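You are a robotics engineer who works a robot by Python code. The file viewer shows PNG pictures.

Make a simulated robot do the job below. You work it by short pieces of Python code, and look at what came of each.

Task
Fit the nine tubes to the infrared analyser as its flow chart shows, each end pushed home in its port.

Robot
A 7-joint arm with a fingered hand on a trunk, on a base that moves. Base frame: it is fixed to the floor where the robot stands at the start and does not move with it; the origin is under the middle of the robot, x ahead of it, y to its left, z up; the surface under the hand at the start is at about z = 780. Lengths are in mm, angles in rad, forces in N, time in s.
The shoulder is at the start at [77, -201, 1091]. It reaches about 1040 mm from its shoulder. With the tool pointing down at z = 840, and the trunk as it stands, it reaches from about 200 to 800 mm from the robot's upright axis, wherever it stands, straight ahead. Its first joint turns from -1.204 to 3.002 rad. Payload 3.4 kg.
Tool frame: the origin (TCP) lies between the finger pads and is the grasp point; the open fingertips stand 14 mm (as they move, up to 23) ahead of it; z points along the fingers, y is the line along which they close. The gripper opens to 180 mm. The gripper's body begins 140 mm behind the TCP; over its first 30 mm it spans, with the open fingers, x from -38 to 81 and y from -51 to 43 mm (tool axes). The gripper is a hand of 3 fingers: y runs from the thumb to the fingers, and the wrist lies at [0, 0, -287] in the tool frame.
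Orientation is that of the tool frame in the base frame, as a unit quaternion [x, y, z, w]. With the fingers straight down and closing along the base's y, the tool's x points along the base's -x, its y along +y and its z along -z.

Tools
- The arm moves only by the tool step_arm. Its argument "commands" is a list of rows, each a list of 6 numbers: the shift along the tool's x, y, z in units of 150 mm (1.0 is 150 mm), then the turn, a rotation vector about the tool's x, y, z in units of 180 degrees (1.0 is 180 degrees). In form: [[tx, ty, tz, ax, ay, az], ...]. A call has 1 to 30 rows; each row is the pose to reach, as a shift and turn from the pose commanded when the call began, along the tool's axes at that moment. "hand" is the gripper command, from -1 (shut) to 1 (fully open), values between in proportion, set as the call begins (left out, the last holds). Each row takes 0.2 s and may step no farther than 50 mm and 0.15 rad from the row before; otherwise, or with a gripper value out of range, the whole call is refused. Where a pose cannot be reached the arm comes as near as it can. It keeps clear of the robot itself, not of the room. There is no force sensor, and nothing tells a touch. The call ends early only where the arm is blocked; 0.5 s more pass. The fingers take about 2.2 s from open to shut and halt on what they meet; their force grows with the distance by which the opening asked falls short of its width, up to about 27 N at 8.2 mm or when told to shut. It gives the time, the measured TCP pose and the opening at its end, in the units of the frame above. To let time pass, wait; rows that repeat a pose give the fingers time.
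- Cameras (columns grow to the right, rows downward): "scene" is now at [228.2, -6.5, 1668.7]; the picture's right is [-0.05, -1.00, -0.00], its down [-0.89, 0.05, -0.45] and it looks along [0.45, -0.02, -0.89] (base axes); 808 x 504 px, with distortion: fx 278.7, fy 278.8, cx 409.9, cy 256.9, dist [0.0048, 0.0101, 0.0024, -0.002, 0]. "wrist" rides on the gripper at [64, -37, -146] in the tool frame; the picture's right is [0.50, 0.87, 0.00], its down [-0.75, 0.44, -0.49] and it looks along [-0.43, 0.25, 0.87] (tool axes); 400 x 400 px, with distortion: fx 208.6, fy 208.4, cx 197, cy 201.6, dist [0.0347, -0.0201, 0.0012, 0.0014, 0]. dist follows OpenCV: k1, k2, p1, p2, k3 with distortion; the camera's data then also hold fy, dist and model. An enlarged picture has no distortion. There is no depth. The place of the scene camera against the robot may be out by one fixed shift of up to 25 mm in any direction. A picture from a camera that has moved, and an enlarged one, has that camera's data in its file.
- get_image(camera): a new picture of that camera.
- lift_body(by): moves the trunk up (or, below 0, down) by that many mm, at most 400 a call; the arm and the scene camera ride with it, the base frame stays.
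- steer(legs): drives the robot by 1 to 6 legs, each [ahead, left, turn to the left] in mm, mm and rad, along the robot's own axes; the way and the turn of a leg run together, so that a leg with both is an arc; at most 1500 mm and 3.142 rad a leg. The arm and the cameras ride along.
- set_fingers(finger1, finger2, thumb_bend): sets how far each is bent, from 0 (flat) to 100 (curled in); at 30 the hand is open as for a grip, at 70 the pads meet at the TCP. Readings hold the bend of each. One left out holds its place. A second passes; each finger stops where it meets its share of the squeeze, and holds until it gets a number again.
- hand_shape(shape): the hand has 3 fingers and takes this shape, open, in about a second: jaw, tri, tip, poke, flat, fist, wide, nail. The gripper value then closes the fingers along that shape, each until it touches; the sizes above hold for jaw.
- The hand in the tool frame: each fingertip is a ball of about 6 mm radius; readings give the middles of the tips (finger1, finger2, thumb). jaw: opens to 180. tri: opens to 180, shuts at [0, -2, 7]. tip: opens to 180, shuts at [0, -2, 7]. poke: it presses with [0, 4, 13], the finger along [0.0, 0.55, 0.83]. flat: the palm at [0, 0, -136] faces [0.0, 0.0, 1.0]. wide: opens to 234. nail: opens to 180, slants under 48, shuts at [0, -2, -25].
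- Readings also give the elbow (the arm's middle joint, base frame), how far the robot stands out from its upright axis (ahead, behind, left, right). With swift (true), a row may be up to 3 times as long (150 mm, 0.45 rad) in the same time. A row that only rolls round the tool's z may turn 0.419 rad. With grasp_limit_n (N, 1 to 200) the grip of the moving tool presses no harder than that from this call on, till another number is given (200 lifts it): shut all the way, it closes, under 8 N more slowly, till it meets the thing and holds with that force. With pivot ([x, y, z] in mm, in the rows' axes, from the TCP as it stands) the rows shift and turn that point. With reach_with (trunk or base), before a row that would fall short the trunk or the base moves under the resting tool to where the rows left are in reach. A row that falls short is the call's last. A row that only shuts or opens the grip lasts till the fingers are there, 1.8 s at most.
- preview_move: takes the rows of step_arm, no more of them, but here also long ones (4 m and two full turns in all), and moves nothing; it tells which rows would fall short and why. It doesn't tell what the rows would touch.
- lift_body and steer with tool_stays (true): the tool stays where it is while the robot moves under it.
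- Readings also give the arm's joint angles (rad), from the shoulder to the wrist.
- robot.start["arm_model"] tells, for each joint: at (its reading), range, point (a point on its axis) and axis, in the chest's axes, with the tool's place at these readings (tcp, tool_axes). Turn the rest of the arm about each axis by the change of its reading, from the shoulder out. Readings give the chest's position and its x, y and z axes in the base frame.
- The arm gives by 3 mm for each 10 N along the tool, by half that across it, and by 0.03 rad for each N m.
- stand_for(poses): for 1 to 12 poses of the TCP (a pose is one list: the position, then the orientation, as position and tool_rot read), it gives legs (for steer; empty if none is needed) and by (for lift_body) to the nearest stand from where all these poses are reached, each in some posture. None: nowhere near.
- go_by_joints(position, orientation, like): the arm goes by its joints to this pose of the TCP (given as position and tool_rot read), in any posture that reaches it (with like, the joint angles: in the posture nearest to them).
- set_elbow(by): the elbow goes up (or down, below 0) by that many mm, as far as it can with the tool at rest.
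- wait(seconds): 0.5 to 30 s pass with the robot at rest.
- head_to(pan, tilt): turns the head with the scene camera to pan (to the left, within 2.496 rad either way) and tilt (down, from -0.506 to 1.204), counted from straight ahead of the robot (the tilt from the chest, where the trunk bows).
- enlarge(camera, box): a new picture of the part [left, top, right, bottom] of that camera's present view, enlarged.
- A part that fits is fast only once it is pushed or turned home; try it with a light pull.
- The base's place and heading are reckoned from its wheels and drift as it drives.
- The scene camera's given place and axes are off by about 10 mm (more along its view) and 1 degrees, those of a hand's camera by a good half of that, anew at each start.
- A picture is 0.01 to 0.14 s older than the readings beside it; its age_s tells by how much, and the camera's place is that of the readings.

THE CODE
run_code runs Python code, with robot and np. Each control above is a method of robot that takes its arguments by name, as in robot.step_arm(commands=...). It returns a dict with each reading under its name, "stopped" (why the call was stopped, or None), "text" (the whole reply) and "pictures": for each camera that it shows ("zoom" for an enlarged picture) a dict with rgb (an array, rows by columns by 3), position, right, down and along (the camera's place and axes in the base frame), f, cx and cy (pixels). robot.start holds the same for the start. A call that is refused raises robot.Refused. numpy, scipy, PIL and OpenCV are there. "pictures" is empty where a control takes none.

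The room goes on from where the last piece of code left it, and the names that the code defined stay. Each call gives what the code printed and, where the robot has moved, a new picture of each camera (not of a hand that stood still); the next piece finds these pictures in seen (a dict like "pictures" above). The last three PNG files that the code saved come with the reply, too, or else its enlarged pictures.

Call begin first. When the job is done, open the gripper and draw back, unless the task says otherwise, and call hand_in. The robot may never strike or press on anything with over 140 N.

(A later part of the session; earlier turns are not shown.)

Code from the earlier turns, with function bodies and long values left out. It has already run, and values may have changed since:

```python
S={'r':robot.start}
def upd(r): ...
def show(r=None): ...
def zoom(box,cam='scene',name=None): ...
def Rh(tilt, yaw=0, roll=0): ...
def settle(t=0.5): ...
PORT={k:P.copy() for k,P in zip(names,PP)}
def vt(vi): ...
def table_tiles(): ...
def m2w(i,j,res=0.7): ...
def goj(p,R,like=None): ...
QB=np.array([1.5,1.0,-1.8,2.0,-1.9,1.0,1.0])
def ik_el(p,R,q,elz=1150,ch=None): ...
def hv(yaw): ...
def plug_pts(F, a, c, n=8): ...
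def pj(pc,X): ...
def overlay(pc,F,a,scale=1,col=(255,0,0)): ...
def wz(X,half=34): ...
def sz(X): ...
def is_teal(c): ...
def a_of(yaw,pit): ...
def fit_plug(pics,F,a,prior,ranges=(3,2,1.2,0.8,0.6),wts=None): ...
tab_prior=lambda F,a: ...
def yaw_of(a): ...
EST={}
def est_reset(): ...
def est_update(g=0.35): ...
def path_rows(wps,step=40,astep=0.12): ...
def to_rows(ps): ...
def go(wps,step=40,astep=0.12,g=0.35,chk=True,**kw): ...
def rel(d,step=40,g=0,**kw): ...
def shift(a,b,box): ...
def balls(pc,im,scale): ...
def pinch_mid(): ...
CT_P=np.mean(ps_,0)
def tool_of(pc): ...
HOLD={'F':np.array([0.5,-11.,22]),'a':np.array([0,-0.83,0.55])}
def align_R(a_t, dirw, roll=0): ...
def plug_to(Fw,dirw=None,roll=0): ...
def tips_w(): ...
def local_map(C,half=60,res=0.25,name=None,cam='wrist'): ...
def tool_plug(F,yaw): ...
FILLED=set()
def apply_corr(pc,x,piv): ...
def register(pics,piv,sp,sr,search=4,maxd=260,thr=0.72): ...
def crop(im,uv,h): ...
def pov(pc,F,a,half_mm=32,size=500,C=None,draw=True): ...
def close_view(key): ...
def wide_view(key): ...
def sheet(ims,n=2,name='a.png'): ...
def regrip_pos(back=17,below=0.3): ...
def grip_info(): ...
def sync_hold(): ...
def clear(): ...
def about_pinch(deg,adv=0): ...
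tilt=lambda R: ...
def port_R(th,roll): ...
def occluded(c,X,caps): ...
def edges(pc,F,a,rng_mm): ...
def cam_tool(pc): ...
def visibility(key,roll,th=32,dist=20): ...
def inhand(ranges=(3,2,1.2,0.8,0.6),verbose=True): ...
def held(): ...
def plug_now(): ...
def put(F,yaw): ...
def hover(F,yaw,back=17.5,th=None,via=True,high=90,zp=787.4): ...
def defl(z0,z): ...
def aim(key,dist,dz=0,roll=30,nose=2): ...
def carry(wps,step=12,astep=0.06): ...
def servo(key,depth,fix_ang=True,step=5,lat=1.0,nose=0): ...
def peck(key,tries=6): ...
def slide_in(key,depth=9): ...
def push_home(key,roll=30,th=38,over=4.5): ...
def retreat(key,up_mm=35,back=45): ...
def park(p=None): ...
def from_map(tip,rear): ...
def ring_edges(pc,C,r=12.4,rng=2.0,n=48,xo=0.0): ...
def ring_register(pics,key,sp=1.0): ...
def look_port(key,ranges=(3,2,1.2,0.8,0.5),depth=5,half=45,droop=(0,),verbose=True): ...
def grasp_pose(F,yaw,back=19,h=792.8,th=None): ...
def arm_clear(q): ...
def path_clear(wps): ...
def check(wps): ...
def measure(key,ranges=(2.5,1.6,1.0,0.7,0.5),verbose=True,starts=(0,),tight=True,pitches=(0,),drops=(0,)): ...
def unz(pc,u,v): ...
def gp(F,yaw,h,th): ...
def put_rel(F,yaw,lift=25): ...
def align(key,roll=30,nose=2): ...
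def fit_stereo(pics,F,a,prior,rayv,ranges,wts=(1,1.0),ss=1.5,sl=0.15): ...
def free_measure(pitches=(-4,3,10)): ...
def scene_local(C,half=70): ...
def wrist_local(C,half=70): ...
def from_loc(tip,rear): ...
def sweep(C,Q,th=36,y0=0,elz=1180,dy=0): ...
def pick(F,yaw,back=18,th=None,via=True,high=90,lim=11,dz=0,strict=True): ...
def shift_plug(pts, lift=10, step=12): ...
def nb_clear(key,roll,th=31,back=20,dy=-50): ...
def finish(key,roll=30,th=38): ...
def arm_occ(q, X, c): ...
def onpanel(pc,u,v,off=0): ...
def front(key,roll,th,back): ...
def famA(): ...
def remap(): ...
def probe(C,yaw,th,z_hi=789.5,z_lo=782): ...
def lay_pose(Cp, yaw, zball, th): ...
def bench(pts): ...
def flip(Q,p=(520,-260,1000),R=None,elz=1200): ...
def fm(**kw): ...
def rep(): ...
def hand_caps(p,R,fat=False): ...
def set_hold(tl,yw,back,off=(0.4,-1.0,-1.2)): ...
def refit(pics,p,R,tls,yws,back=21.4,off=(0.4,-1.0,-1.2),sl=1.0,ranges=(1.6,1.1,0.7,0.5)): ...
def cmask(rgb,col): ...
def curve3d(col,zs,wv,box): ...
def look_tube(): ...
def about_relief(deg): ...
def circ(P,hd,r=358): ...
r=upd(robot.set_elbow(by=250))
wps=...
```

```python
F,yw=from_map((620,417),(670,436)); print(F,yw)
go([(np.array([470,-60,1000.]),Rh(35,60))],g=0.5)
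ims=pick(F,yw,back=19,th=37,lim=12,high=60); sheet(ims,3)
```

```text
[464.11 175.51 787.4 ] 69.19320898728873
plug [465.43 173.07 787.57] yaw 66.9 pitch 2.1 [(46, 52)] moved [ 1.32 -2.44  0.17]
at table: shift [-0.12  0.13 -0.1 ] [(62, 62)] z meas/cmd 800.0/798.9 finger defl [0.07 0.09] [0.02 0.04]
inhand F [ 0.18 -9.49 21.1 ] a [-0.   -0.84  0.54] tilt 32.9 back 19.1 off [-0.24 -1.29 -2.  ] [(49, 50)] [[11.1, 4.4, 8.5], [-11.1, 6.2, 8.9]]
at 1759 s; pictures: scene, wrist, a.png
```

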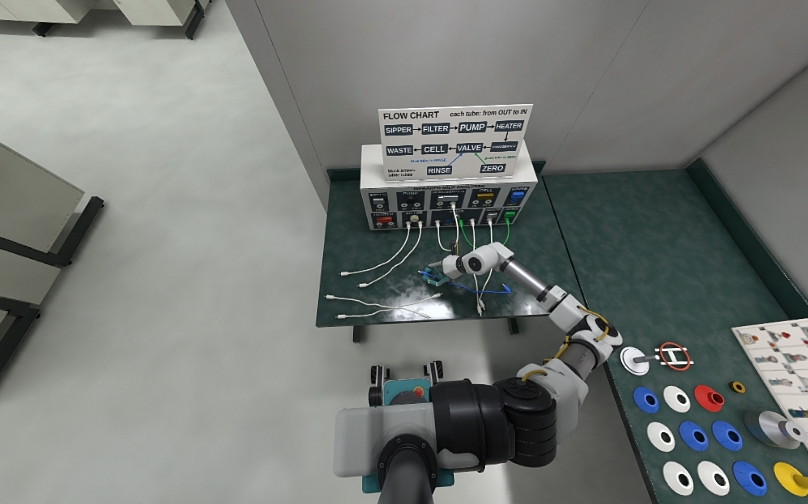

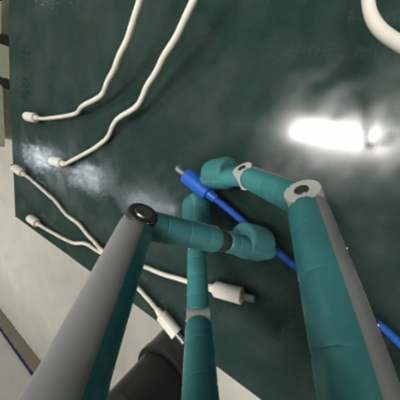

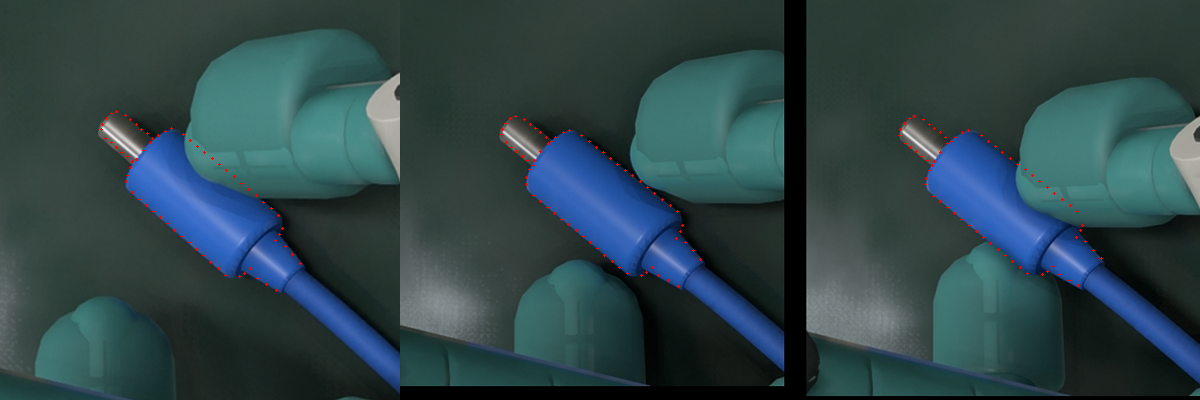

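```python
def t5curve():
    s=np.linspace(0,1,60); ang=np.pi*s
    x=np.r_[np.linspace(685,590,20),590-66*np.sin(ang),np.linspace(590,685,20)]
    z=np.r_[np.linspace(830,822,20),885-63*np.cos(ang),np.linspace(948,955,20)]
    y=np.r_[np.linspace(86,84,20),84-44*s,np.linspace(40,36,20)]
    return np.c_[x,y,z]
def caps_clear(p,R,X,r0=2.7):
    best=1e9
    for a,b,r in hand_caps(p,R,True):
        for t in np.linspace(0,1,8): best=min(best,(np.linalg.norm(X-(a+t*(b-a)),axis=1)-r0-r).min())
    return round(best,1)
T5=t5curve()
for roll in (10,15,20,45,50,55,60,65):
    p,R=aim('valve_rinse',-9,0,roll,0)
    print(roll,[nb_clear('valve_rinse',roll,th,dy=dy) for th in (31,38) for dy in (-50,-100,50)],caps_clear(p,R,T5),visibility('valve_rinse',roll))
wps=[plug_to([478,135,825],hv(58)),plug_to([490,70,840],hv(42),10),plug_to([520,15,855],hv(22),28),plug_to([580,10,855],hv(8),45),plug_to([615,22,845],hv(0),55),aim('valve_rinse',45,5,55)]
print(check(wps),path_clear(wps))
print([caps_clear(p,R,T5) for p,R in path_rows(wps,20,0.15)])
```

```text
10 [np.float64(4.2), np.float64(47.9), np.float64(8.7), np.float64(3.4), np.float64(46.5), np.float64(8.4)] -9.0 30/30
15 [np.float64(2.2), np.float64(43.6), np.float64(9.8), np.float64(0.8), np.float64(42.2), np.float64(9.3)] -9.6 33/39
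20 [np.float64(-0.7), np.float64(38.8), np.float64(11.1), np.float64(-1.6), np.float64(37.6), np.float64(10.5)] -0.9 32/38
45 [np.float64(-7.0), np.float64(16.3), np.float64(17.5), np.float64(-6.4), np.float64(19.1), np.float64(17.5)] 23.7 29/33
50 [np.float64(-3.3), np.float64(12.1), np.float64(18.7), np.float64(-2.4), np.float64(15.9), np.float64(18.6)] 25.0 28/31
55 [np.float64(0.3), np.float64(7.7), np.float64(19.9), np.float64(0.9), np.float64(12.3), np.float64(19.9)] 26.5 26/33
60 [np.float64(4.4), np.float64(3.6), np.float64(21.3), np.float64(4.9), np.float64(7.6), np.float64(21.3)] 27.9 23/32
65 [np.float64(8.7), np.float64(-2.3), np.float64(22.7), np.float64(8.9), np.float64(3.2), np.float64(22.7)] 29.4 20/31
every row is in reach (array([95, 60]), array([ 0.4 ,  0.87, -0.65,  1.3 , -1.03,  0.65, -0.22]))
[np.float64(36.6), np.float64(36.1), np.float64(35.4), np.float64(37.9), np.float64(38.7), np.float64(39.4), np.float64(40.1), np.float64(41.7), np.float64(41.0), np.float64(38.5), np.float64(39.9), np.float64(31.1), np.float64(28.1), np.float64(31.0), np.float64(31.2), np.float64(31.8), np.float64(26.9), np.float64(22.2)]
at 1759 s; pictures: scene, wrist
```

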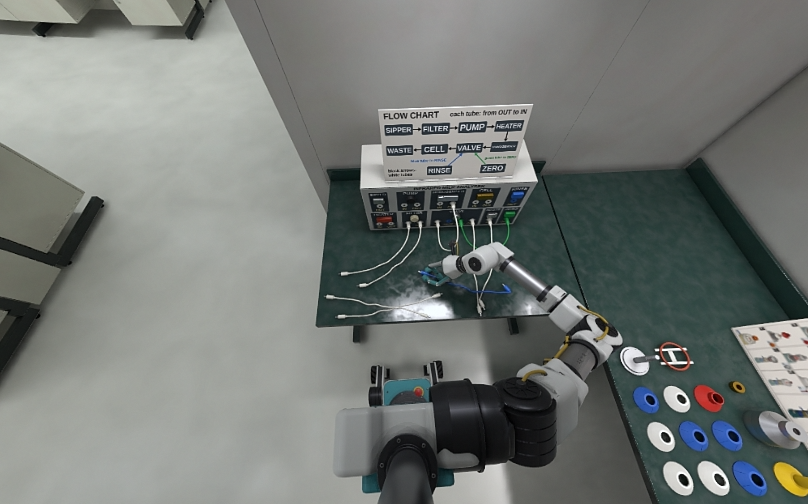

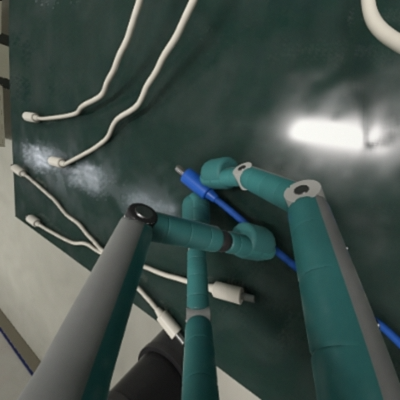

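```python
for roll in (15,55,-20,-30):
    p,R=aim('valve_rinse',-9,0,roll,0); print('roll',roll)
    for a,b,r in hand_caps(p,R,True): print('  ',np.round(a-PORT['valve_rinse']),np.round(b-PORT['valve_rinse']),r)
    print('  cam',np.round(p+R@CT_P-PORT['valve_rinse']))
for roll in range(-60,30,5):
    p,R=aim('valve_rinse',-9,0,roll,0)
    print(roll,[float(nb_clear('valve_rinse',roll,th,dy=dy)) for th in (31,) for dy in (-50,-100,50)],caps_clear(p,R,T5),visibility('valve_rinse',roll))
```

```text
roll 15
   [-112.  -56.  110.] [-83. -59.  40.] 9.5
   [-83. -59.  40.] [-48. -36.   7.] 9.5
   [-48. -36.   7.] [-38. -26.   4.] 8
   [-33. -23.  -2.] [-24. -15.  -5.] 12
   [-111.   -1.  125.] [-81.  35.  65.] 9.5
   [-81.  35.  65.] [-47.  30.  24.] 9.5
   [-47.  30.  24.] [-37.  23.  17.] 8
   [-32.  23.  10.] [-24.  17.   3.] 12
   [-70. -37. 143.] [-28. -21.  80.] 9
   [-28. -21.  80.] [-63.  -9.  38.] 9
   [-67.  -5.  24.] [-77.  -1.  12.] 12.5
   [-112.  -37.  146.] [-180.  -62.  247.] 50
  cam [-72. -99. 133.]
roll 55
   [-113. -113.   47.] [-84. -71.  -9.] 9.5
   [-84. -71.  -9.] [-48. -32. -18.] 9.5
   [-48. -32. -18.] [-38. -22. -14.] 8
   [-33. -16. -16.] [-24.  -8. -14.] 12
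   [-113.  -81.   93.] [-82. -14.  72.] 9.5
   [-82. -14.  72.] [-47.   8.  38.] 9.5
   [-47.   8.  38.] [-37.   7.  27.] 8
   [-32.  11.  22.] [-24.  11.  14.] 12
   [ -72. -120.   85.] [-29. -67.  48.] 9
   [-29. -67.  48.] [-63. -31.  23.] 9
   [-68. -19.  14.] [-77.  -8.   7.] 12.5
   [-113. -121.   87.] [-183. -206.  147.] 50
  cam [ -73. -161.   38.]
roll -20
   [-111.   17.  123.] [-83. -26.  68.] 9.5
   [-83. -26.  68.] [-48. -25.  27.] 9.5
   [-48. -25.  27.] [-38. -19.  18.] 8
   [-33. -20.  12.] [-24. -15.   5.] 12
   [-110.   71.  104.] [-81.  67.  34.] 9.5
   [-81.  67.  34.] [-47.  39.   3.] 9.5
   [-47.  39.   3.] [-37.  29.   1.] 8
   [-32.  25.  -4.] [-24.  16.  -7.] 12
   [-69.  52. 139.] [-27.  29.  77.] 9
   [-27.  29.  77.] [-62.  15.  37.] 9
   [-67.  10.  23.] [-77.   6.  11.] 12.5
   [-110.   54.  142.] [-177.   91.  240.] 50
  cam [-70.  -4. 167.]
roll -30
   [-111.   38.  119.] [-82. -13.  71.] 9.5
   [-82. -13.  71.] [-48. -20.  31.] 9.5
   [-48. -20.  31.] [-38. -15.  22.] 8
   [-33. -17.  15.] [-24. -14.   7.] 12
   [-110.   88.   90.] [-81.  72.  22.] 9.5
   [-81.  72.  22.] [-47.  39.  -4.] 9.5
   [-47.  39.  -4.] [-37.  28.  -4.] 8
   [-32.  24.  -9.] [-24.  15. -10.] 12
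   [-68.  76. 128.] [-27.  42.  71.] 9
   [-27.  42.  71.] [-62.  21.  34.] 9
   [-67.  14.  21.] [-77.   8.  10.] 12.5
   [-110.   78.  131.] [-177.  132.  221.] 50
  cam [-70.  25. 165.]
-60 [21.6, 70.6, 4.8] 2.3 30/35
-55 [20.3, 69.4, 0.7] -1.7 30/36
-50 [19.1, 68.3, -2.9] -5.3 30/36
-45 [18.0, 67.3, -6.6] -8.0 31/37
-40 [17.0, 66.1, -10.5] -11.2 32/38
-35 [16.0, 64.6, -8.5] -7.8 33/39
-30 [14.7, 63.0, -7.1] -5.4 18/18
-25 [13.2, 61.7, -3.7] -2.5 0/0
-20 [11.7, 60.5, -1.3] -7.3 0/0
-15 [10.4, 59.5, 1.6] -7.3 0/0
-10 [9.4, 57.8, 3.6] -13.8 0/0
-5 [8.6, 55.5, 6.0] -17.7 0/0
0 [8.1, 53.6, 7.5] -18.2 0/0
5 [6.6, 51.7, 7.9] -15.0 0/0
10 [4.2, 47.9, 8.7] -9.0 30/30
15 [2.2, 43.6, 9.8] -9.6 33/39
20 [-0.7, 38.8, 11.1] -0.9 32/38
25 [-3.2, 33.7, 12.6] 6.0 31/37
at 1759 s; pictures: none, as the robot has not moved
```

```python
def poly(P,n=12):
    P=np.array(P,float); return np.vstack([P[i]+np.linspace(0,1,n)[:,None]*(P[i+1]-P[i]) for i in range(len(P)-1)])
GR=poly([(684,-14,830),(650,-14,830),(610,-18,825),(570,-38,808),(545,-80,790)])
ro=19
def off(w,d): return (w[0]+np.array(d,float),w[1])
wps=[plug_to([478,135,825],hv(58)),plug_to([485,70,840],hv(42),8),plug_to([505,10,860],hv(22),15),plug_to([560,-2,865],hv(8),22),off(aim('valve_rinse',70,0,24),[0,-25,30]),off(aim('valve_rinse',45,0,22),[0,-10,15]),aim('valve_rinse',32,3,ro)]
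print(check(wps),path_clear(wps))
for p,R in path_rows(wps+[aim('valve_rinse',22,0,ro),aim('valve_rinse',-9,0,ro)],14,0.15): print(np.round(p+R@HOLD['F']),caps_clear(p,R,T5),caps_clear(p,R,GR))
```

```text
every row is in reach (array([ 81, 129]), array([ 0.72,  0.91, -0.84,  1.55, -2.1 ,  0.87,  0.59]))
[470. 166. 809.] 37.1 138.4
[472. 155. 814.] 36.2 134.5
[475. 145. 820.] 36.0 131.5
[478. 135. 825.] 35.4 129.5
[479. 122. 828.] 38.3 123.9
[481. 109. 831.] 40.9 118.5
[482.  96. 834.] 41.3 113.4
[484.  83. 837.] 42.7 108.2
[485.  70. 840.] 45.6 104.0
[489.  58. 844.] 47.8 99.2
[493.  46. 848.] 51.6 93.8
[497.  34. 852.] 50.0 89.4
[501.  22. 856.] 50.2 84.8
[505.  10. 860.] 52.3 81.2
[519.   7. 861.] 44.0 71.0
[533.   4. 863.] 38.3 61.6
[546.   1. 864.] 33.7 53.2
[560.  -2. 865.] 31.7 46.4
[571.   2. 864.] 24.2 41.3
[582.   5. 862.] 17.6 36.3
[593.   9. 861.] 10.8 31.4
[605.  13. 860.] 3.4 26.8
[613.  18. 855.] -1.9 21.6
[621.  22. 850.] -5.0 17.8
[630.  27. 845.] -3.9 14.7
[636.  32. 839.] -4.8 14.9
[643.  37. 833.] -6.6 13.7
[653.  37. 830.] -2.5 8.6
[663.  37. 830.] -2.5 6.7
[673.  36. 830.] -0.6 4.9
[684.  36. 830.] -1.5 3.3
at 1759 s; pictures: scene, wrist
```

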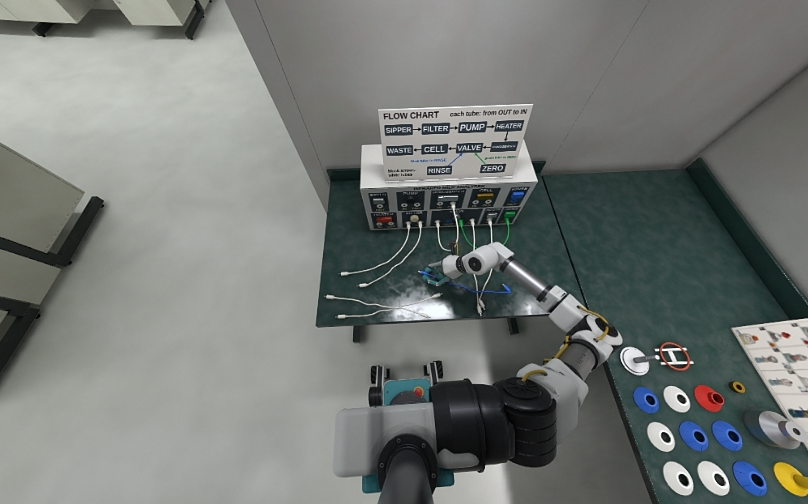

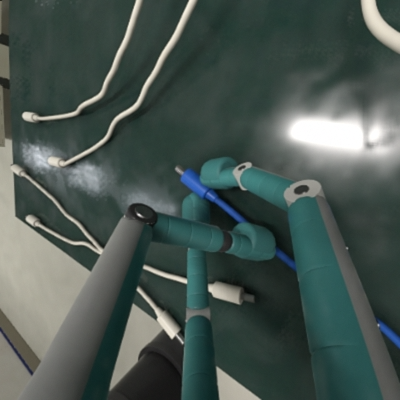

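```python
ro=21
wps=[plug_to([478,135,825],hv(58)),plug_to([490,70,840],hv(44),8),plug_to([520,15,860],hv(28),15),plug_to([570,-2,865],hv(10),22),off(aim('valve_rinse',70,0,26),[0,-28,28])]
carry(wps,step=12,astep=0.06)
z=zoom([380,170,560,320],'scene','a.png'); im=inhand(); sheet([im],1,'b.png')
```

```text
inhand F [-0.09 -9.83 20.22] a [-0.02 -0.86  0.5 ] tilt 30.2 back 19.3 off [-0.31 -1.14 -1.97] [(55, 55)] [[11.2, 5.2, 8.2], [-11.1, 6.2, 8.9]]
at 1771 s; pictures: scene, wrist, a.png, b.png
```

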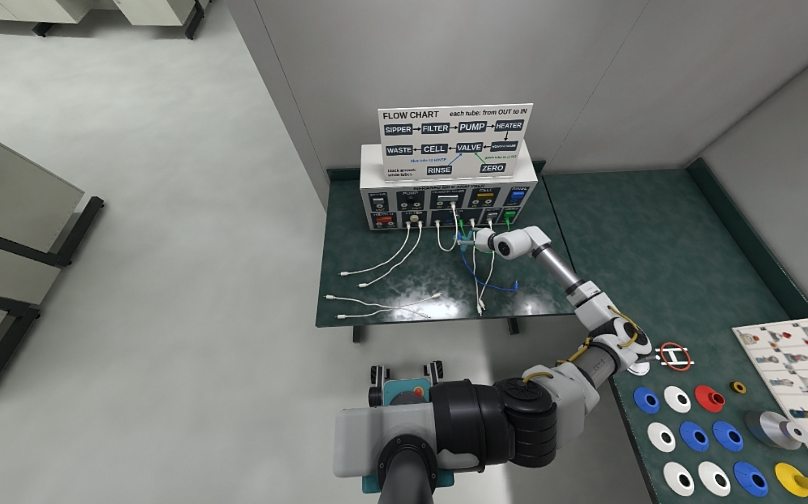

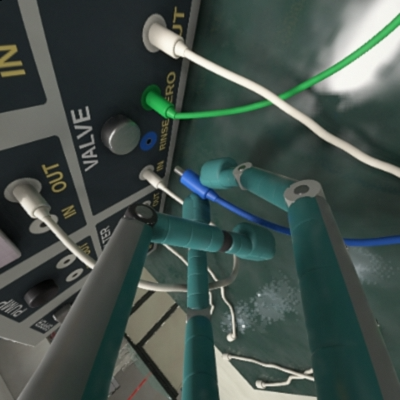

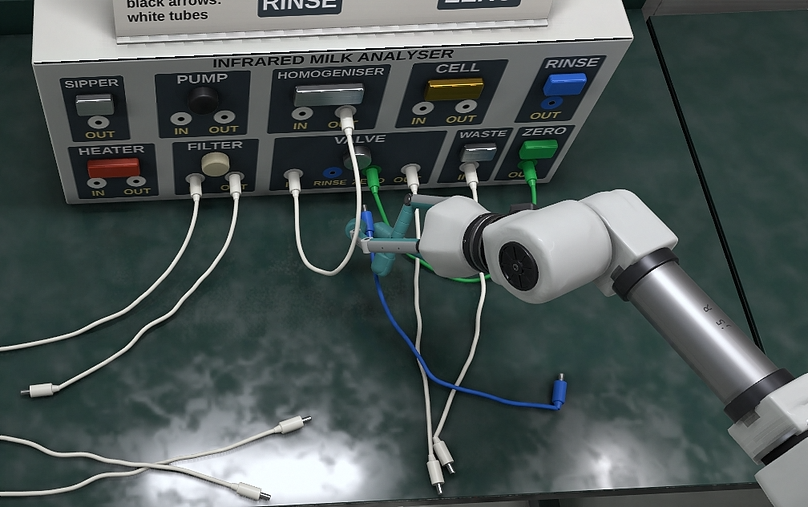

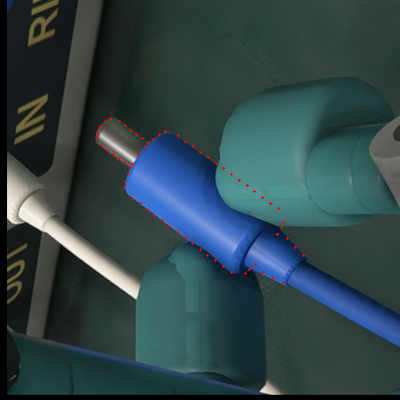

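```python
carry([off(aim('valve_rinse',45,0,23),[0,-10,14]),aim('valve_rinse',32,3,ro)],step=8)
ims=align('valve_rinse',ro); sheet(ims,1)
```

```text
tip [-21.34   0.27  -0.55] ang [-0.23  1.64] [(51, 51), (39, 42)] tilt 32/31 back 19.7 s 0.6 off [-0.8  -1.43 -2.45] | no ports | 7 ports 
tip [-8.02 -0.97  0.32] ang [-1.08  1.86] [(53, 54), (38, 42)] tilt 32/30 back 19.9 s 0.9 off [-0.62 -1.65 -2.87] | ring 55  | 7 ports
at 1779 s; pictures: scene, wrist, a.png
```

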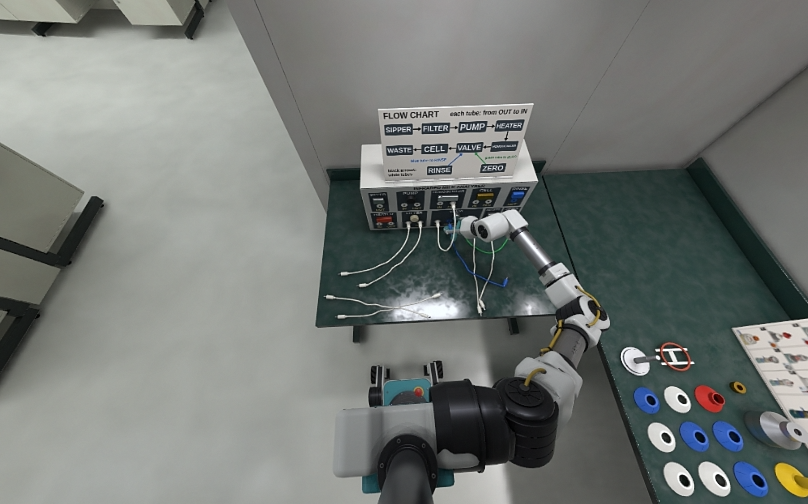

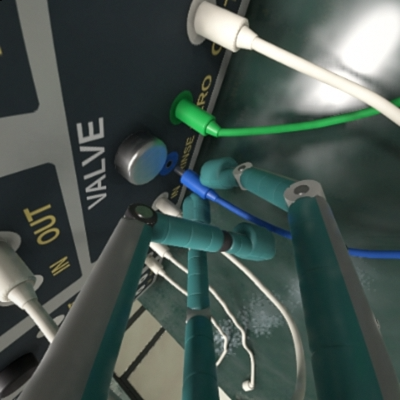

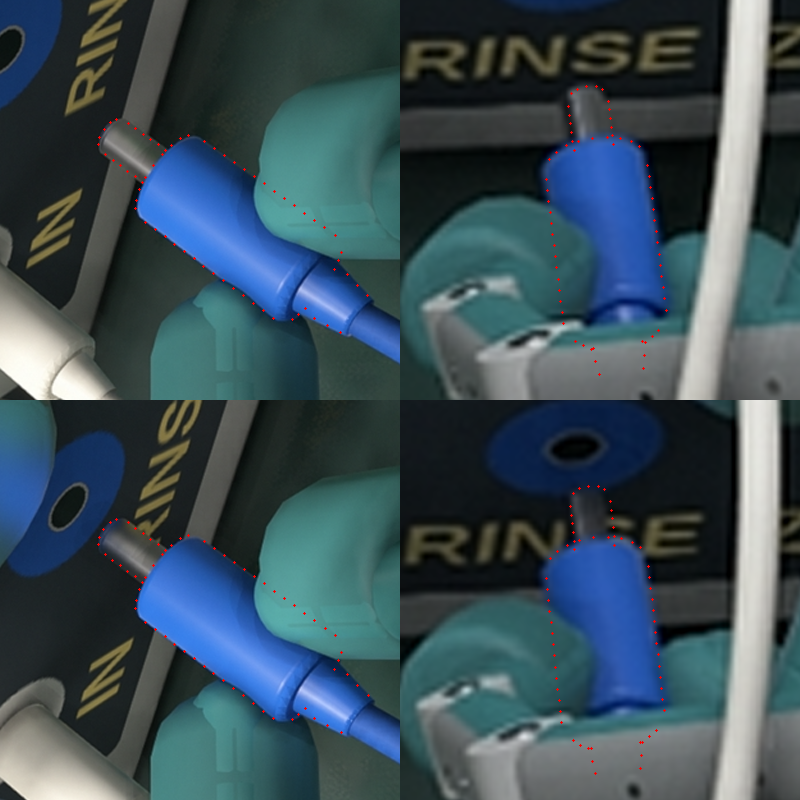

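```python
def finish0(key,roll=30,th=38):
    ims=peck(key,5)[-2:]; ims+=slide_in(key)
    if S['m']['gap']>7.5 or S['m']['qq'][0][0]<25: sheet(ims); raise RuntimeError('not in far enough')
    i2,ok=push_home(key,roll,th); ims+=i2
    sheet([ims[1],ims[3],ims[-2],ims[-1]])
    if not ok: raise RuntimeError('not latched')
finish0('valve_rinse',20,35)
```

```text
tip [-4.05 -0.46  0.37] ang [-1.34  2.17] [(47, 48), (35, 40)] tilt 32/30 back 19.9 s 0.6 off [-0.51 -1.76 -3.1 ] | ring 47  | 7 ports 
tip [-2.8  -0.67  0.54] ang [-1.29  2.25] [(48, 49), (36, 39)] tilt 32/30 back 19.8 s 0.8 off [-0.55 -1.74 -3.07] | ring 45  | 7 ports 
tip [-2.6  -0.01  0.04] ang [-1.62  2.45] [(49, 49), (37, 39)] tilt 32/29 back 19.9 s 0.5 off [-0.44 -1.89 -3.37] | ring 45  | 7 ports 
tip [ 2.03 -0.81  1.03] ang [-3.43  4.41] [(41, 41), (31, 32)] tilt 32/27 back 19.1 s 0.5 off [-0.08 -1.5  -2.94] | ring 42  | 6 ports 
ENTERED
gap 2.64 F off [ 0.17 -0.15] ang [-2.24  2.63] [(37, 38), (24, 25)] | ring 30 [ 0.87  0.67 -1.02] | 6 ports rms 0.03 
   back 19.4 off [-0.09 -1.71 -3.06] [[11.3, 4.7, 8.2], [-11.1, 6.2, 8.9]]
gap 3.88 F off [ 0.1  -0.85] ang [-1.15  6.53] [(46, 47), (28, 32)] | ring 31 [ 0.9   0.87 -1.26] | 6 ports rms 0.03 
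gap 3.94 F off [ 0.05 -0.76] ang [-0.59  6.58] [(48, 49), (43, 44)] | ring 37 [ 0.53 -0.7  -0.82] | 6 ports rms 0.03 
regrip corr [ 0.21  0.49 -0.1 ]
gap 0.11 F off [ 0.06 -0.35] ang [0.26 3.2 ] [(35, 36), (39, 43)] | ring 35 [ 0.52 -0.39 -0.38] | 6 ports rms 0.03 
   back 19.1 off [0.32 0.48 0.78] [[9.6, 3.4, 8.5], [-10.7, 4.2, 9.0]]
gap -0.10 F off [ 0.08 -0.03] ang [-0.47  0.68] [(30, 30), (24, 29)] | ring 32 [-0.43  0.25  0.4 ] | 6 ports rms 0.03 
   back 18.0 off [0.22 0.77 1.14] [[10.0, 5.4, 8.9], [-11.0, 5.5, 9.4]]
   arm give [-1.76 -1.47  0.72]
gap 0.23 F off [ 0.02 -0.04] ang [ 0.11 -0.11] [(42, 44), (47, 49)] | ring 34 [-0.37  0.7  -0.55] | 6 ports rms 0.03 
LATCHED
at 1797 s; pictures: scene, wrist, a.png
```

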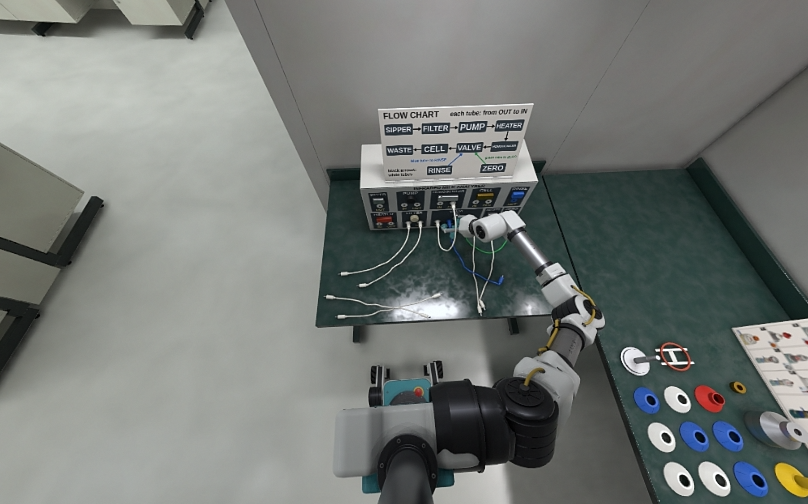

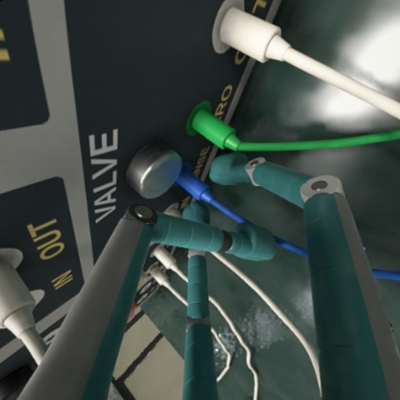

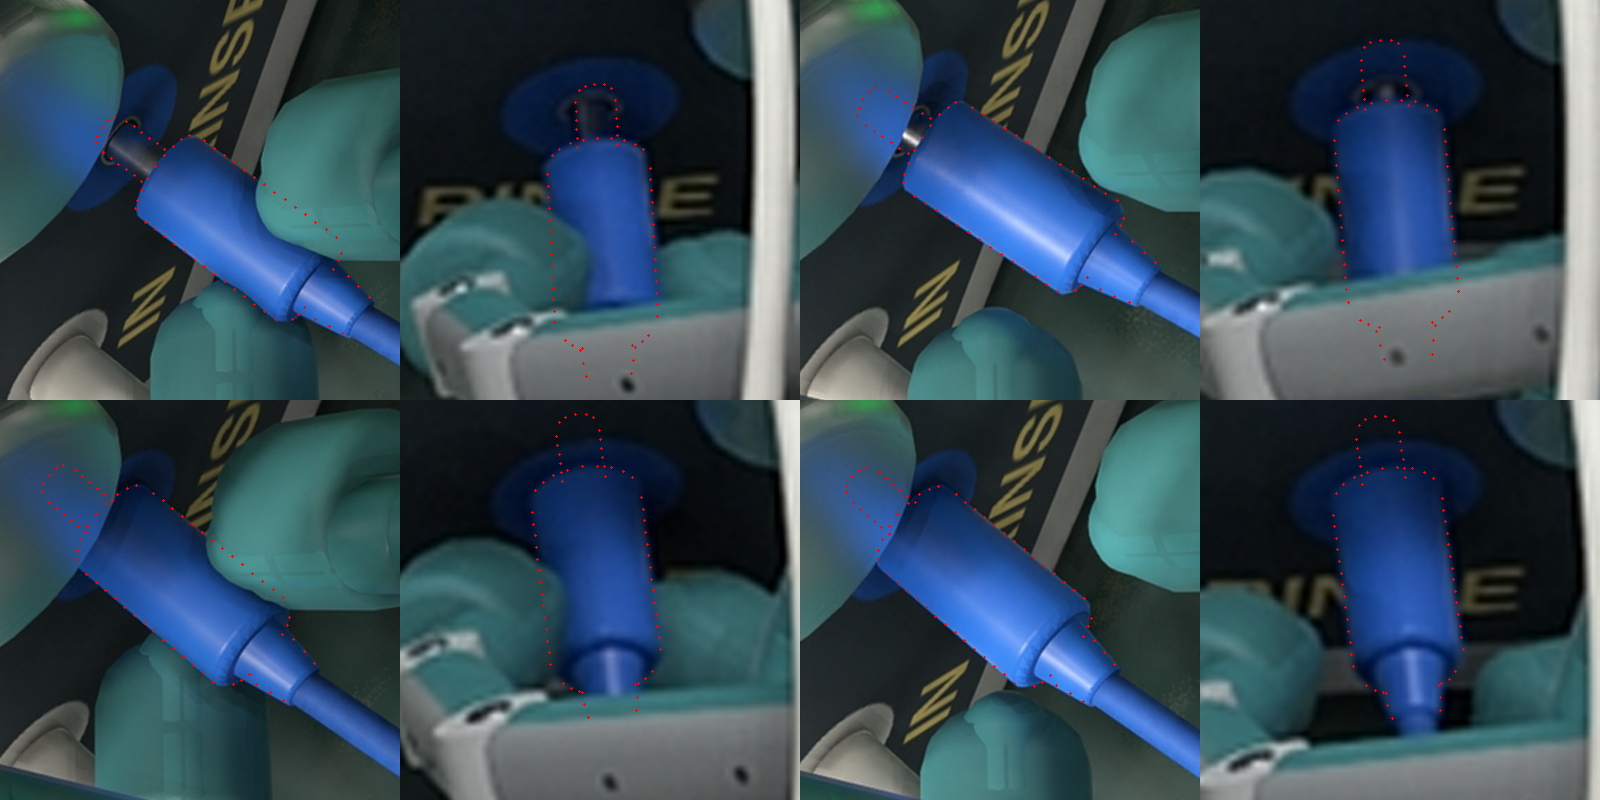

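```python
FILLED.add('valve_rinse'); p0=EST['p'].copy(); R0=EST['R']
wps=[(p0+[-5,-10,20],R0,7),(p0+[-10,-32,30],R0,8),(p0+[-20,-70,45],R0,12),(p0+[-70,-100,80],R0,20)]
print([(caps_clear(p,R,T5),caps_clear(p,R,GR)) for p,R in path_rows([w[:2] for w in wps],10,0.15)])
go(wps,g=0.5); im=remap()
```

```text
[(np.float64(-0.7), np.float64(-2.0)), (np.float64(-1.9), np.float64(-0.2)), (np.float64(-4.5), np.float64(1.9)), (np.float64(-0.8), np.float64(-1.0)), (np.float64(3.2), np.float64(-1.1)), (np.float64(5.7), np.float64(0.3)), (np.float64(9.5), np.float64(4.9)), (np.float64(13.6), np.float64(11.2)), (np.float64(17.2), np.float64(18.3)), (np.float64(22.4), np.float64(25.8)), (np.float64(28.8), np.float64(32.5)), (np.float64(33.2), np.float64(37.9)), (np.float64(37.7), np.float64(43.7)), (np.float64(42.2), np.float64(49.6)), (np.float64(46.6), np.float64(55.8)), (np.float64(51.1), np.float64(62.0)), (np.float64(55.6), np.float64(68.6)), (np.float64(60.1), np.float64(75.7))]
at 1807 s; pictures: scene, wrist, a.png
```

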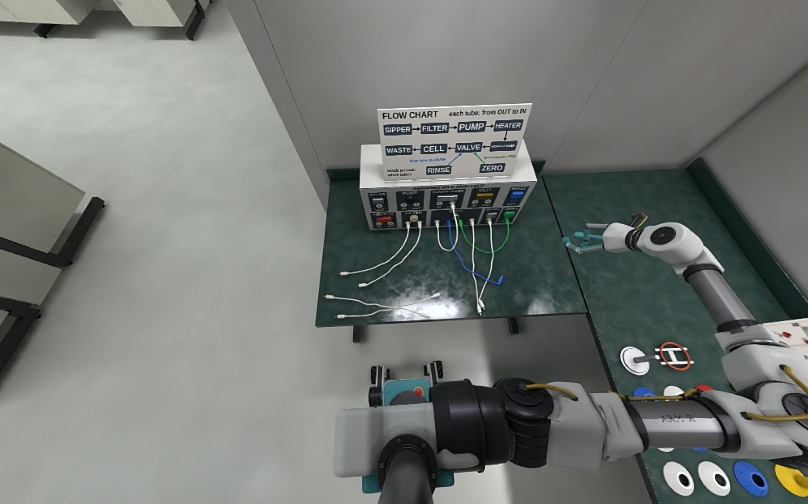

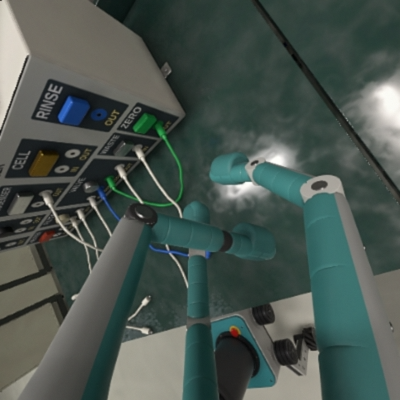

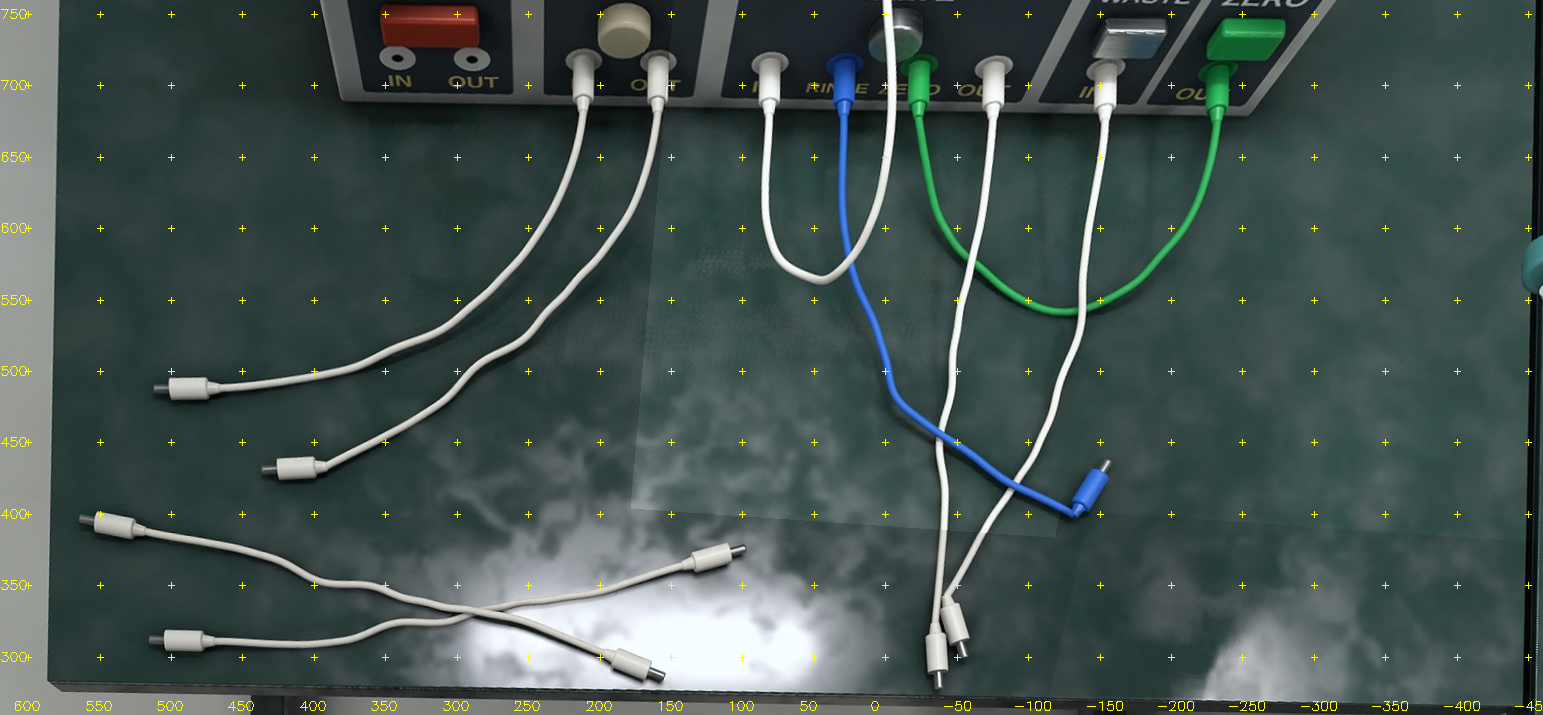

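```python
F,yw=from_map((1107,461),(1082,503)); print(F,yw)
go([(np.array([480,-200,980.]),Rh(35,-30))],g=0.5)
ims=pick(F,yw,back=18,th=37,lim=12,high=60); sheet(ims,3)
```

```text
[ 429.04 -149.99  787.4 ] -30.762719534238936
plug [ 426.65 -150.25  787.04] yaw -31.2 pitch -0.6 [(52, 54)] moved [-2.4  -0.27 -0.36]
at table: shift [ 0.45 -0.25  0.18] [(51, 59)] z meas/cmd 798.5/798.9 finger defl [0.04 0.05] [-0.04 -0.43]
inhand F [ 0.52 -6.71 21.11] a [ 0.   -0.79  0.61] tilt 37.7 back 18.1 off [-0.49 -1.03 -1.34] [(47, 50)] [[11.4, 7.1, 8.2], [-11.4, 6.1, 9.2]]
at 1819 s; pictures: scene, wrist, a.png
```

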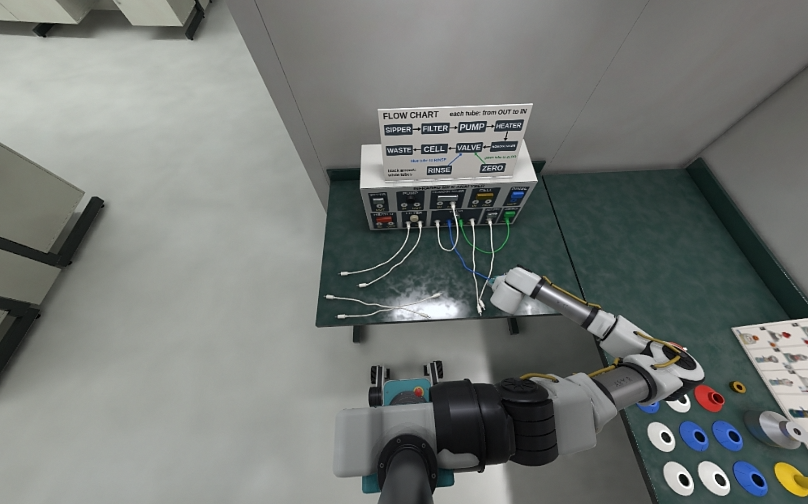

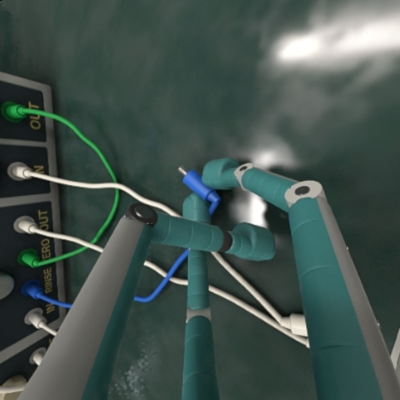

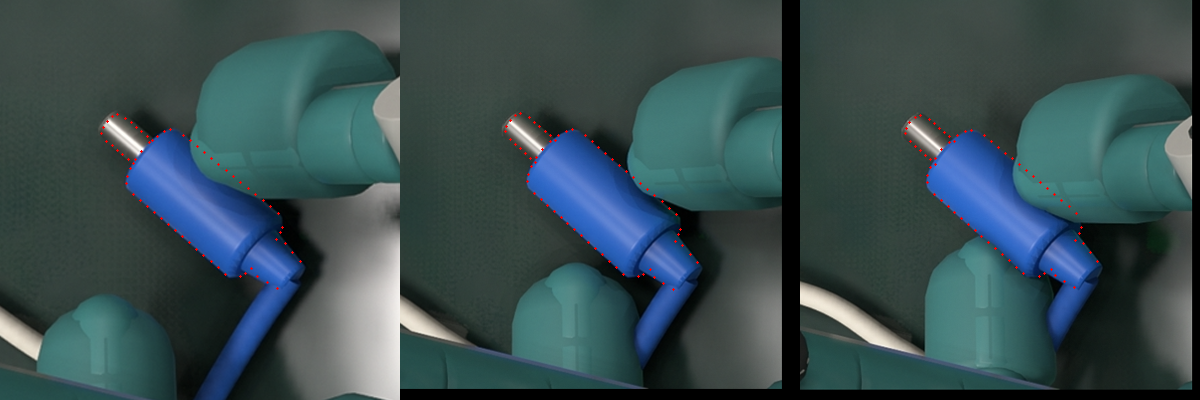

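```python
ims=[]
for w in [plug_to([470,-185,830],hv(-38)),plug_to([530,-215,880],hv(-35),8),plug_to([590,-218,930],hv(-20),20),aim('rinse',45,5,32)]:
    carry([w],step=10,astep=0.05); ims.append(inhand())
    if abs(HOLD['a'][0])>0.15 or np.degrees(np.arcsin(HOLD['a'][2]))<20: break
sheet(ims,2)
```

```text
inhand F [ 0.11 -6.69 21.34] a [-0.01 -0.79  0.61] tilt 37.4 back 18.2 off [-0.38 -1.2  -1.58] [(43, 48)] [[11.4, 7.1, 8.2], [-11.4, 6.1, 9.2]]
inhand F [ 0.09 -6.59 21.4 ] a [-0.02 -0.79  0.61] tilt 37.9 back 18.2 off [-0.44 -1.18 -1.53] [(47, 52)] [[11.4, 7.1, 8.2], [-11.4, 6.1, 9.2]]
inhand F [ 0.66 -6.88 20.6 ] a [ 0.01 -0.82  0.57] tilt 34.8 back 18.4 off [ 0.27 -1.07 -1.54] [(51, 54)] [[11.4, 7.1, 8.2], [-9.9, 7.3, 8.9]]
inhand F [ 0.87 -6.73 20.31] a [ 0.01 -0.82  0.57] tilt 34.7 back 18.1 off [ 0.05 -1.   -1.44] [(52, 55)] [[11.4, 7.1, 8.2], [-9.9, 7.3, 8.9]]
at 1830 s; pictures: scene, wrist, a.png
```

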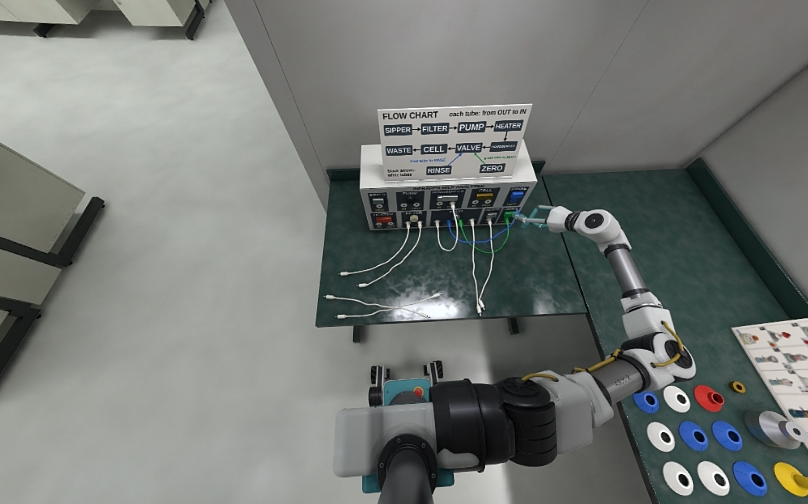

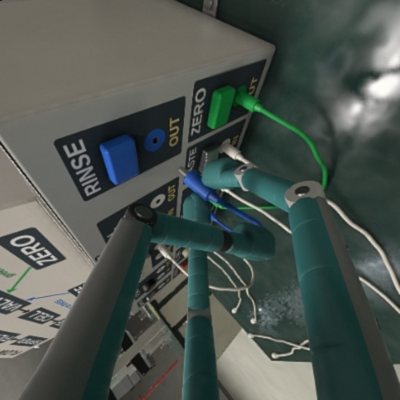

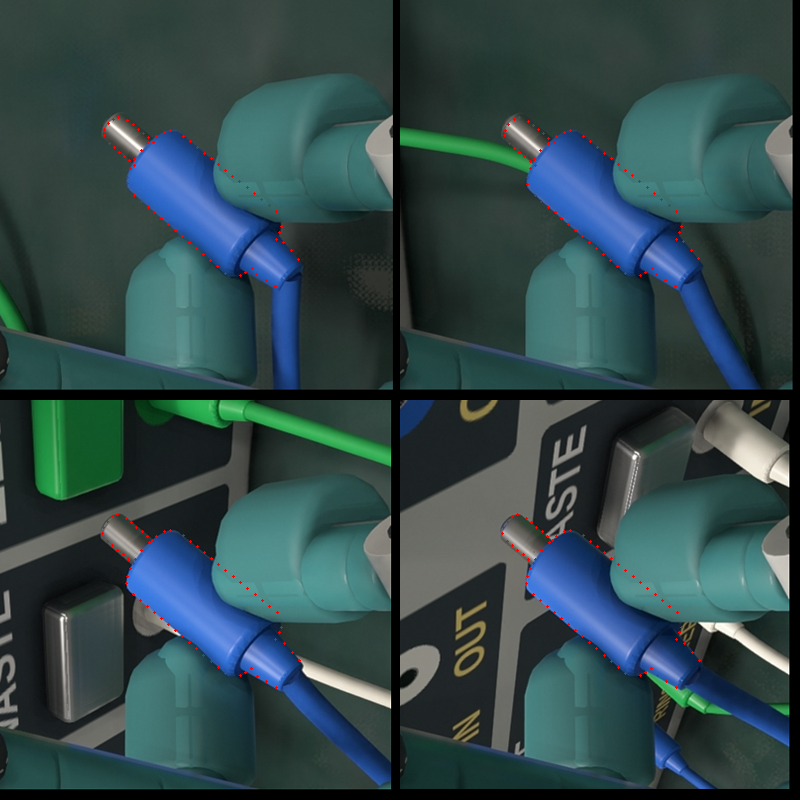

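```python
ims=align('rinse',32); sheet(ims,1)
```

```text
tip [-21.61   0.25  -0.96] ang [-0.37  1.49] [(54, 54), (29, 34)] tilt 37/35 back 18.4 s 1.5 off [ 0.13 -1.03 -1.45] | 1 ports  | 3 ports 
tip [-7.52 -0.56  0.26] ang [-2.01  2.32] [(55, 55), (28, 32)] tilt 37/34 back 18.4 s 1.4 off [ 0.17 -0.94 -1.39] | ring 69  | 3 ports
at 1834 s; pictures: scene, wrist, a.png
```

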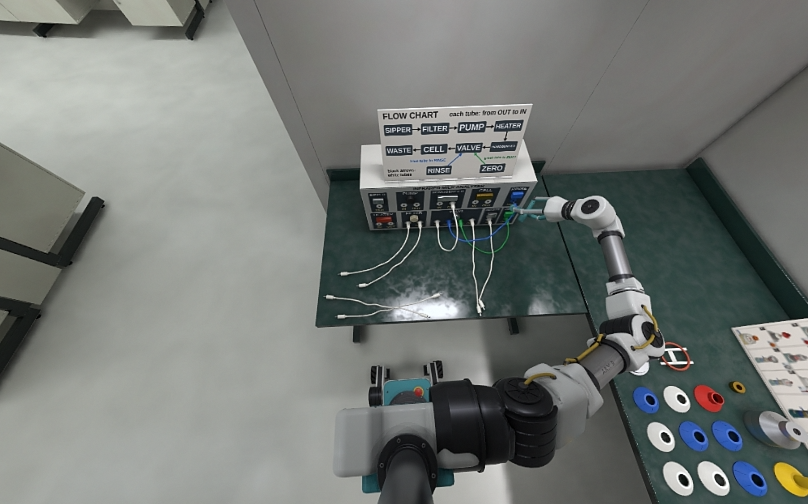

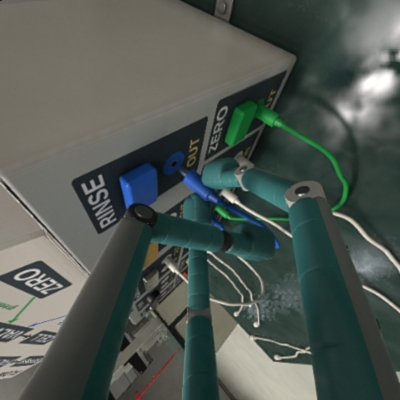

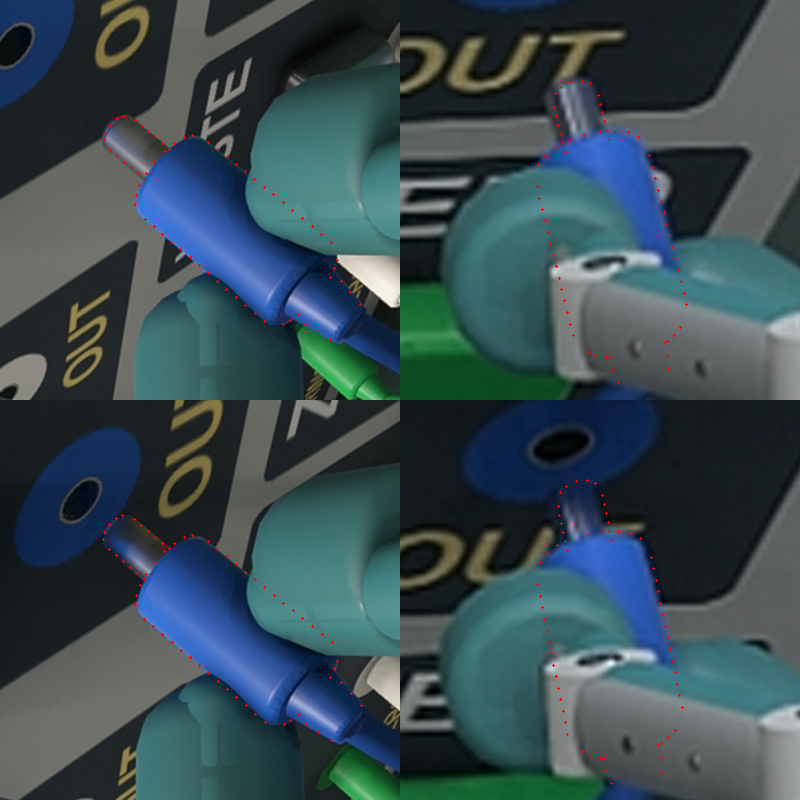

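```python
servo('rinse',-6,fix_ang=0.7,nose=1.5); measure('rinse')
finish0('rinse',32,38)
```

```text
tip [-5.84  1.14 -0.02] ang [-1.08  1.94] [(54, 54), (25, 28)] tilt 36/34 back 18.4 s 1.2 off [ 0.2  -0.99 -1.49] | ring 68  | 3 ports 
tip [-3.32 -0.27  0.15] ang [-1.08  2.17] [(53, 53), (26, 30)] tilt 36/33 back 18.4 s 0.7 off [ 0.33 -1.26 -1.92] | ring 67  | ring 56 
tip [-0.55  0.26 -0.99] ang [-0.42  2.05] [(51, 51), (22, 27)] tilt 36/34 back 17.3 s 0.4 off [ 0.17 -1.54 -2.3 ] | ring 66  | ring 53 
tip [-0.44  0.1  -0.72] ang [-1.54  2.79] [(47, 49), (23, 28)] tilt 36/33 back 16.8 s 1.0 off [ 0.04 -1.19 -1.85] | ring 66  | ring 53 
blocked; retry
tip [-3.38  0.58 -2.06] ang [0.43 0.82] [(55, 55), (23, 26)] tilt 36/35 back 17.7 s 0.3 off [-0.01 -1.78 -2.5 ] | ring 67  | ring 58 
tip [-3.05  0.52 -0.06] ang [0.8  0.69] [(51, 51), (26, 29)] tilt 36/36 back 17.8 s 0.3 off [-0.02 -1.81 -2.52] | ring 66  | ring 58 
tip [-3.02  0.59 -0.11] ang [0.87 0.68] [(49, 49), (27, 29)] tilt 36/36 back 17.8 s 0.5 off [-0.03 -1.79 -2.48] | ring 66  | ring 57 
tip [-2.71 -1.08  0.21] ang [0.07 1.31] [(52, 52), (25, 27)] tilt 36/35 back 17.8 s 0.3 off [-0.07 -1.69 -2.43] | ring 66  | ring 57 
tip [-3.38  0.08  0.06] ang [0.74 0.59] [(52, 52), (28, 29)] tilt 36/36 back 17.8 s 0.0 off [-0.04 -1.82 -2.53] | ring 66  | ring 56 
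tip [ 1.53 -1.44  1.2 ] ang [-3.29  3.57] [(43, 43), (22, 23)] tilt 36/31 back 17.5 s 0.4 off [ 0.43 -1.66 -2.78] | ring 67  | ring 50 
blocked; retry
tip [-3.59  0.42  0.02] ang [0.45 0.95] [(51, 51), (24, 28)] tilt 36/35 back 17.7 s 0.7 off [ 0.23 -1.56 -2.19] | ring 66  | ring 57 
tip [-2.28  0.21 -0.16] ang [0.56 0.63] [(49, 50), (28, 29)] tilt 36/36 back 17.8 s -0.0 off [ 0.34 -1.82 -2.53] | ring 67  | ring 56 
tip [ 1.15 -0.09  0.37] ang [1.64 0.17] [(41, 41), (21, 24)] tilt 36/37 back 18.0 s -0.6 off [ 0.38 -1.93 -2.6 ] | ring 67  | ring 49 
ENTERED
gap 1.50 F off [-0.53  0.02] ang [1.45 1.19] [(38, 38), (16, 16)] | ring 57 [ 1.44 -0.12 -0.56] | ring 39 [ 1.26 -0
   back 17.9 off [ 0.49 -1.81 -2.51] [[11.9, 7.3, 9.0], [-10.6, 8.2, 9.0]]
gap 3.06 F off [-0.05 -0.56] ang [-0.52  5.46] [(49, 49), (14, 15)] | ring 58 [ 1.4  -0.09 -0.53] | ring 37 [-0.27  0
gap 3.12 F off [-0.02 -0.64] ang [0.03 4.94] [(46, 47), (24, 26)] | ring 58 [-0.2   1.19 -0.56] | ring 50 [-0.43  0
regrip corr [0.35 0.64 0.13]
gap 0.48 F off [-0.15 -0.27] ang [1.31 2.83] [(38, 38), (22, 23)] | ring 57 [-0.14  1.18 -0.19] | ring 40 [ 0.82 -0
   back 19.0 off [-0.1   1.04  1.42] [[9.6, 5.4, 9.4], [-10.0, 4.6, 9.3]]
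gap 0.13 F off [0.05 0.01] ang [ 0.29 -0.39] [(30, 32), (12, 12)] | ring 58 [-0.19  0.06 -1.57] | ring 36 [ 1.87 -1
   back 18.7 off [0.24 0.93 1.19] [[10.0, 7.6, 8.5], [-9.8, 5.6, 8.9]]
   arm give [-2.57 -1.6   0.5 ]
gap 0.15 F off [-0.06  0.06] ang [0.1 0. ] [(38, 38), (19, 21)] | ring 58 [ 0.17 -0.43 -0.01] | ring 42 [-1.38  0
LATCHED
at 1863 s; pictures: scene, wrist, a.png
```

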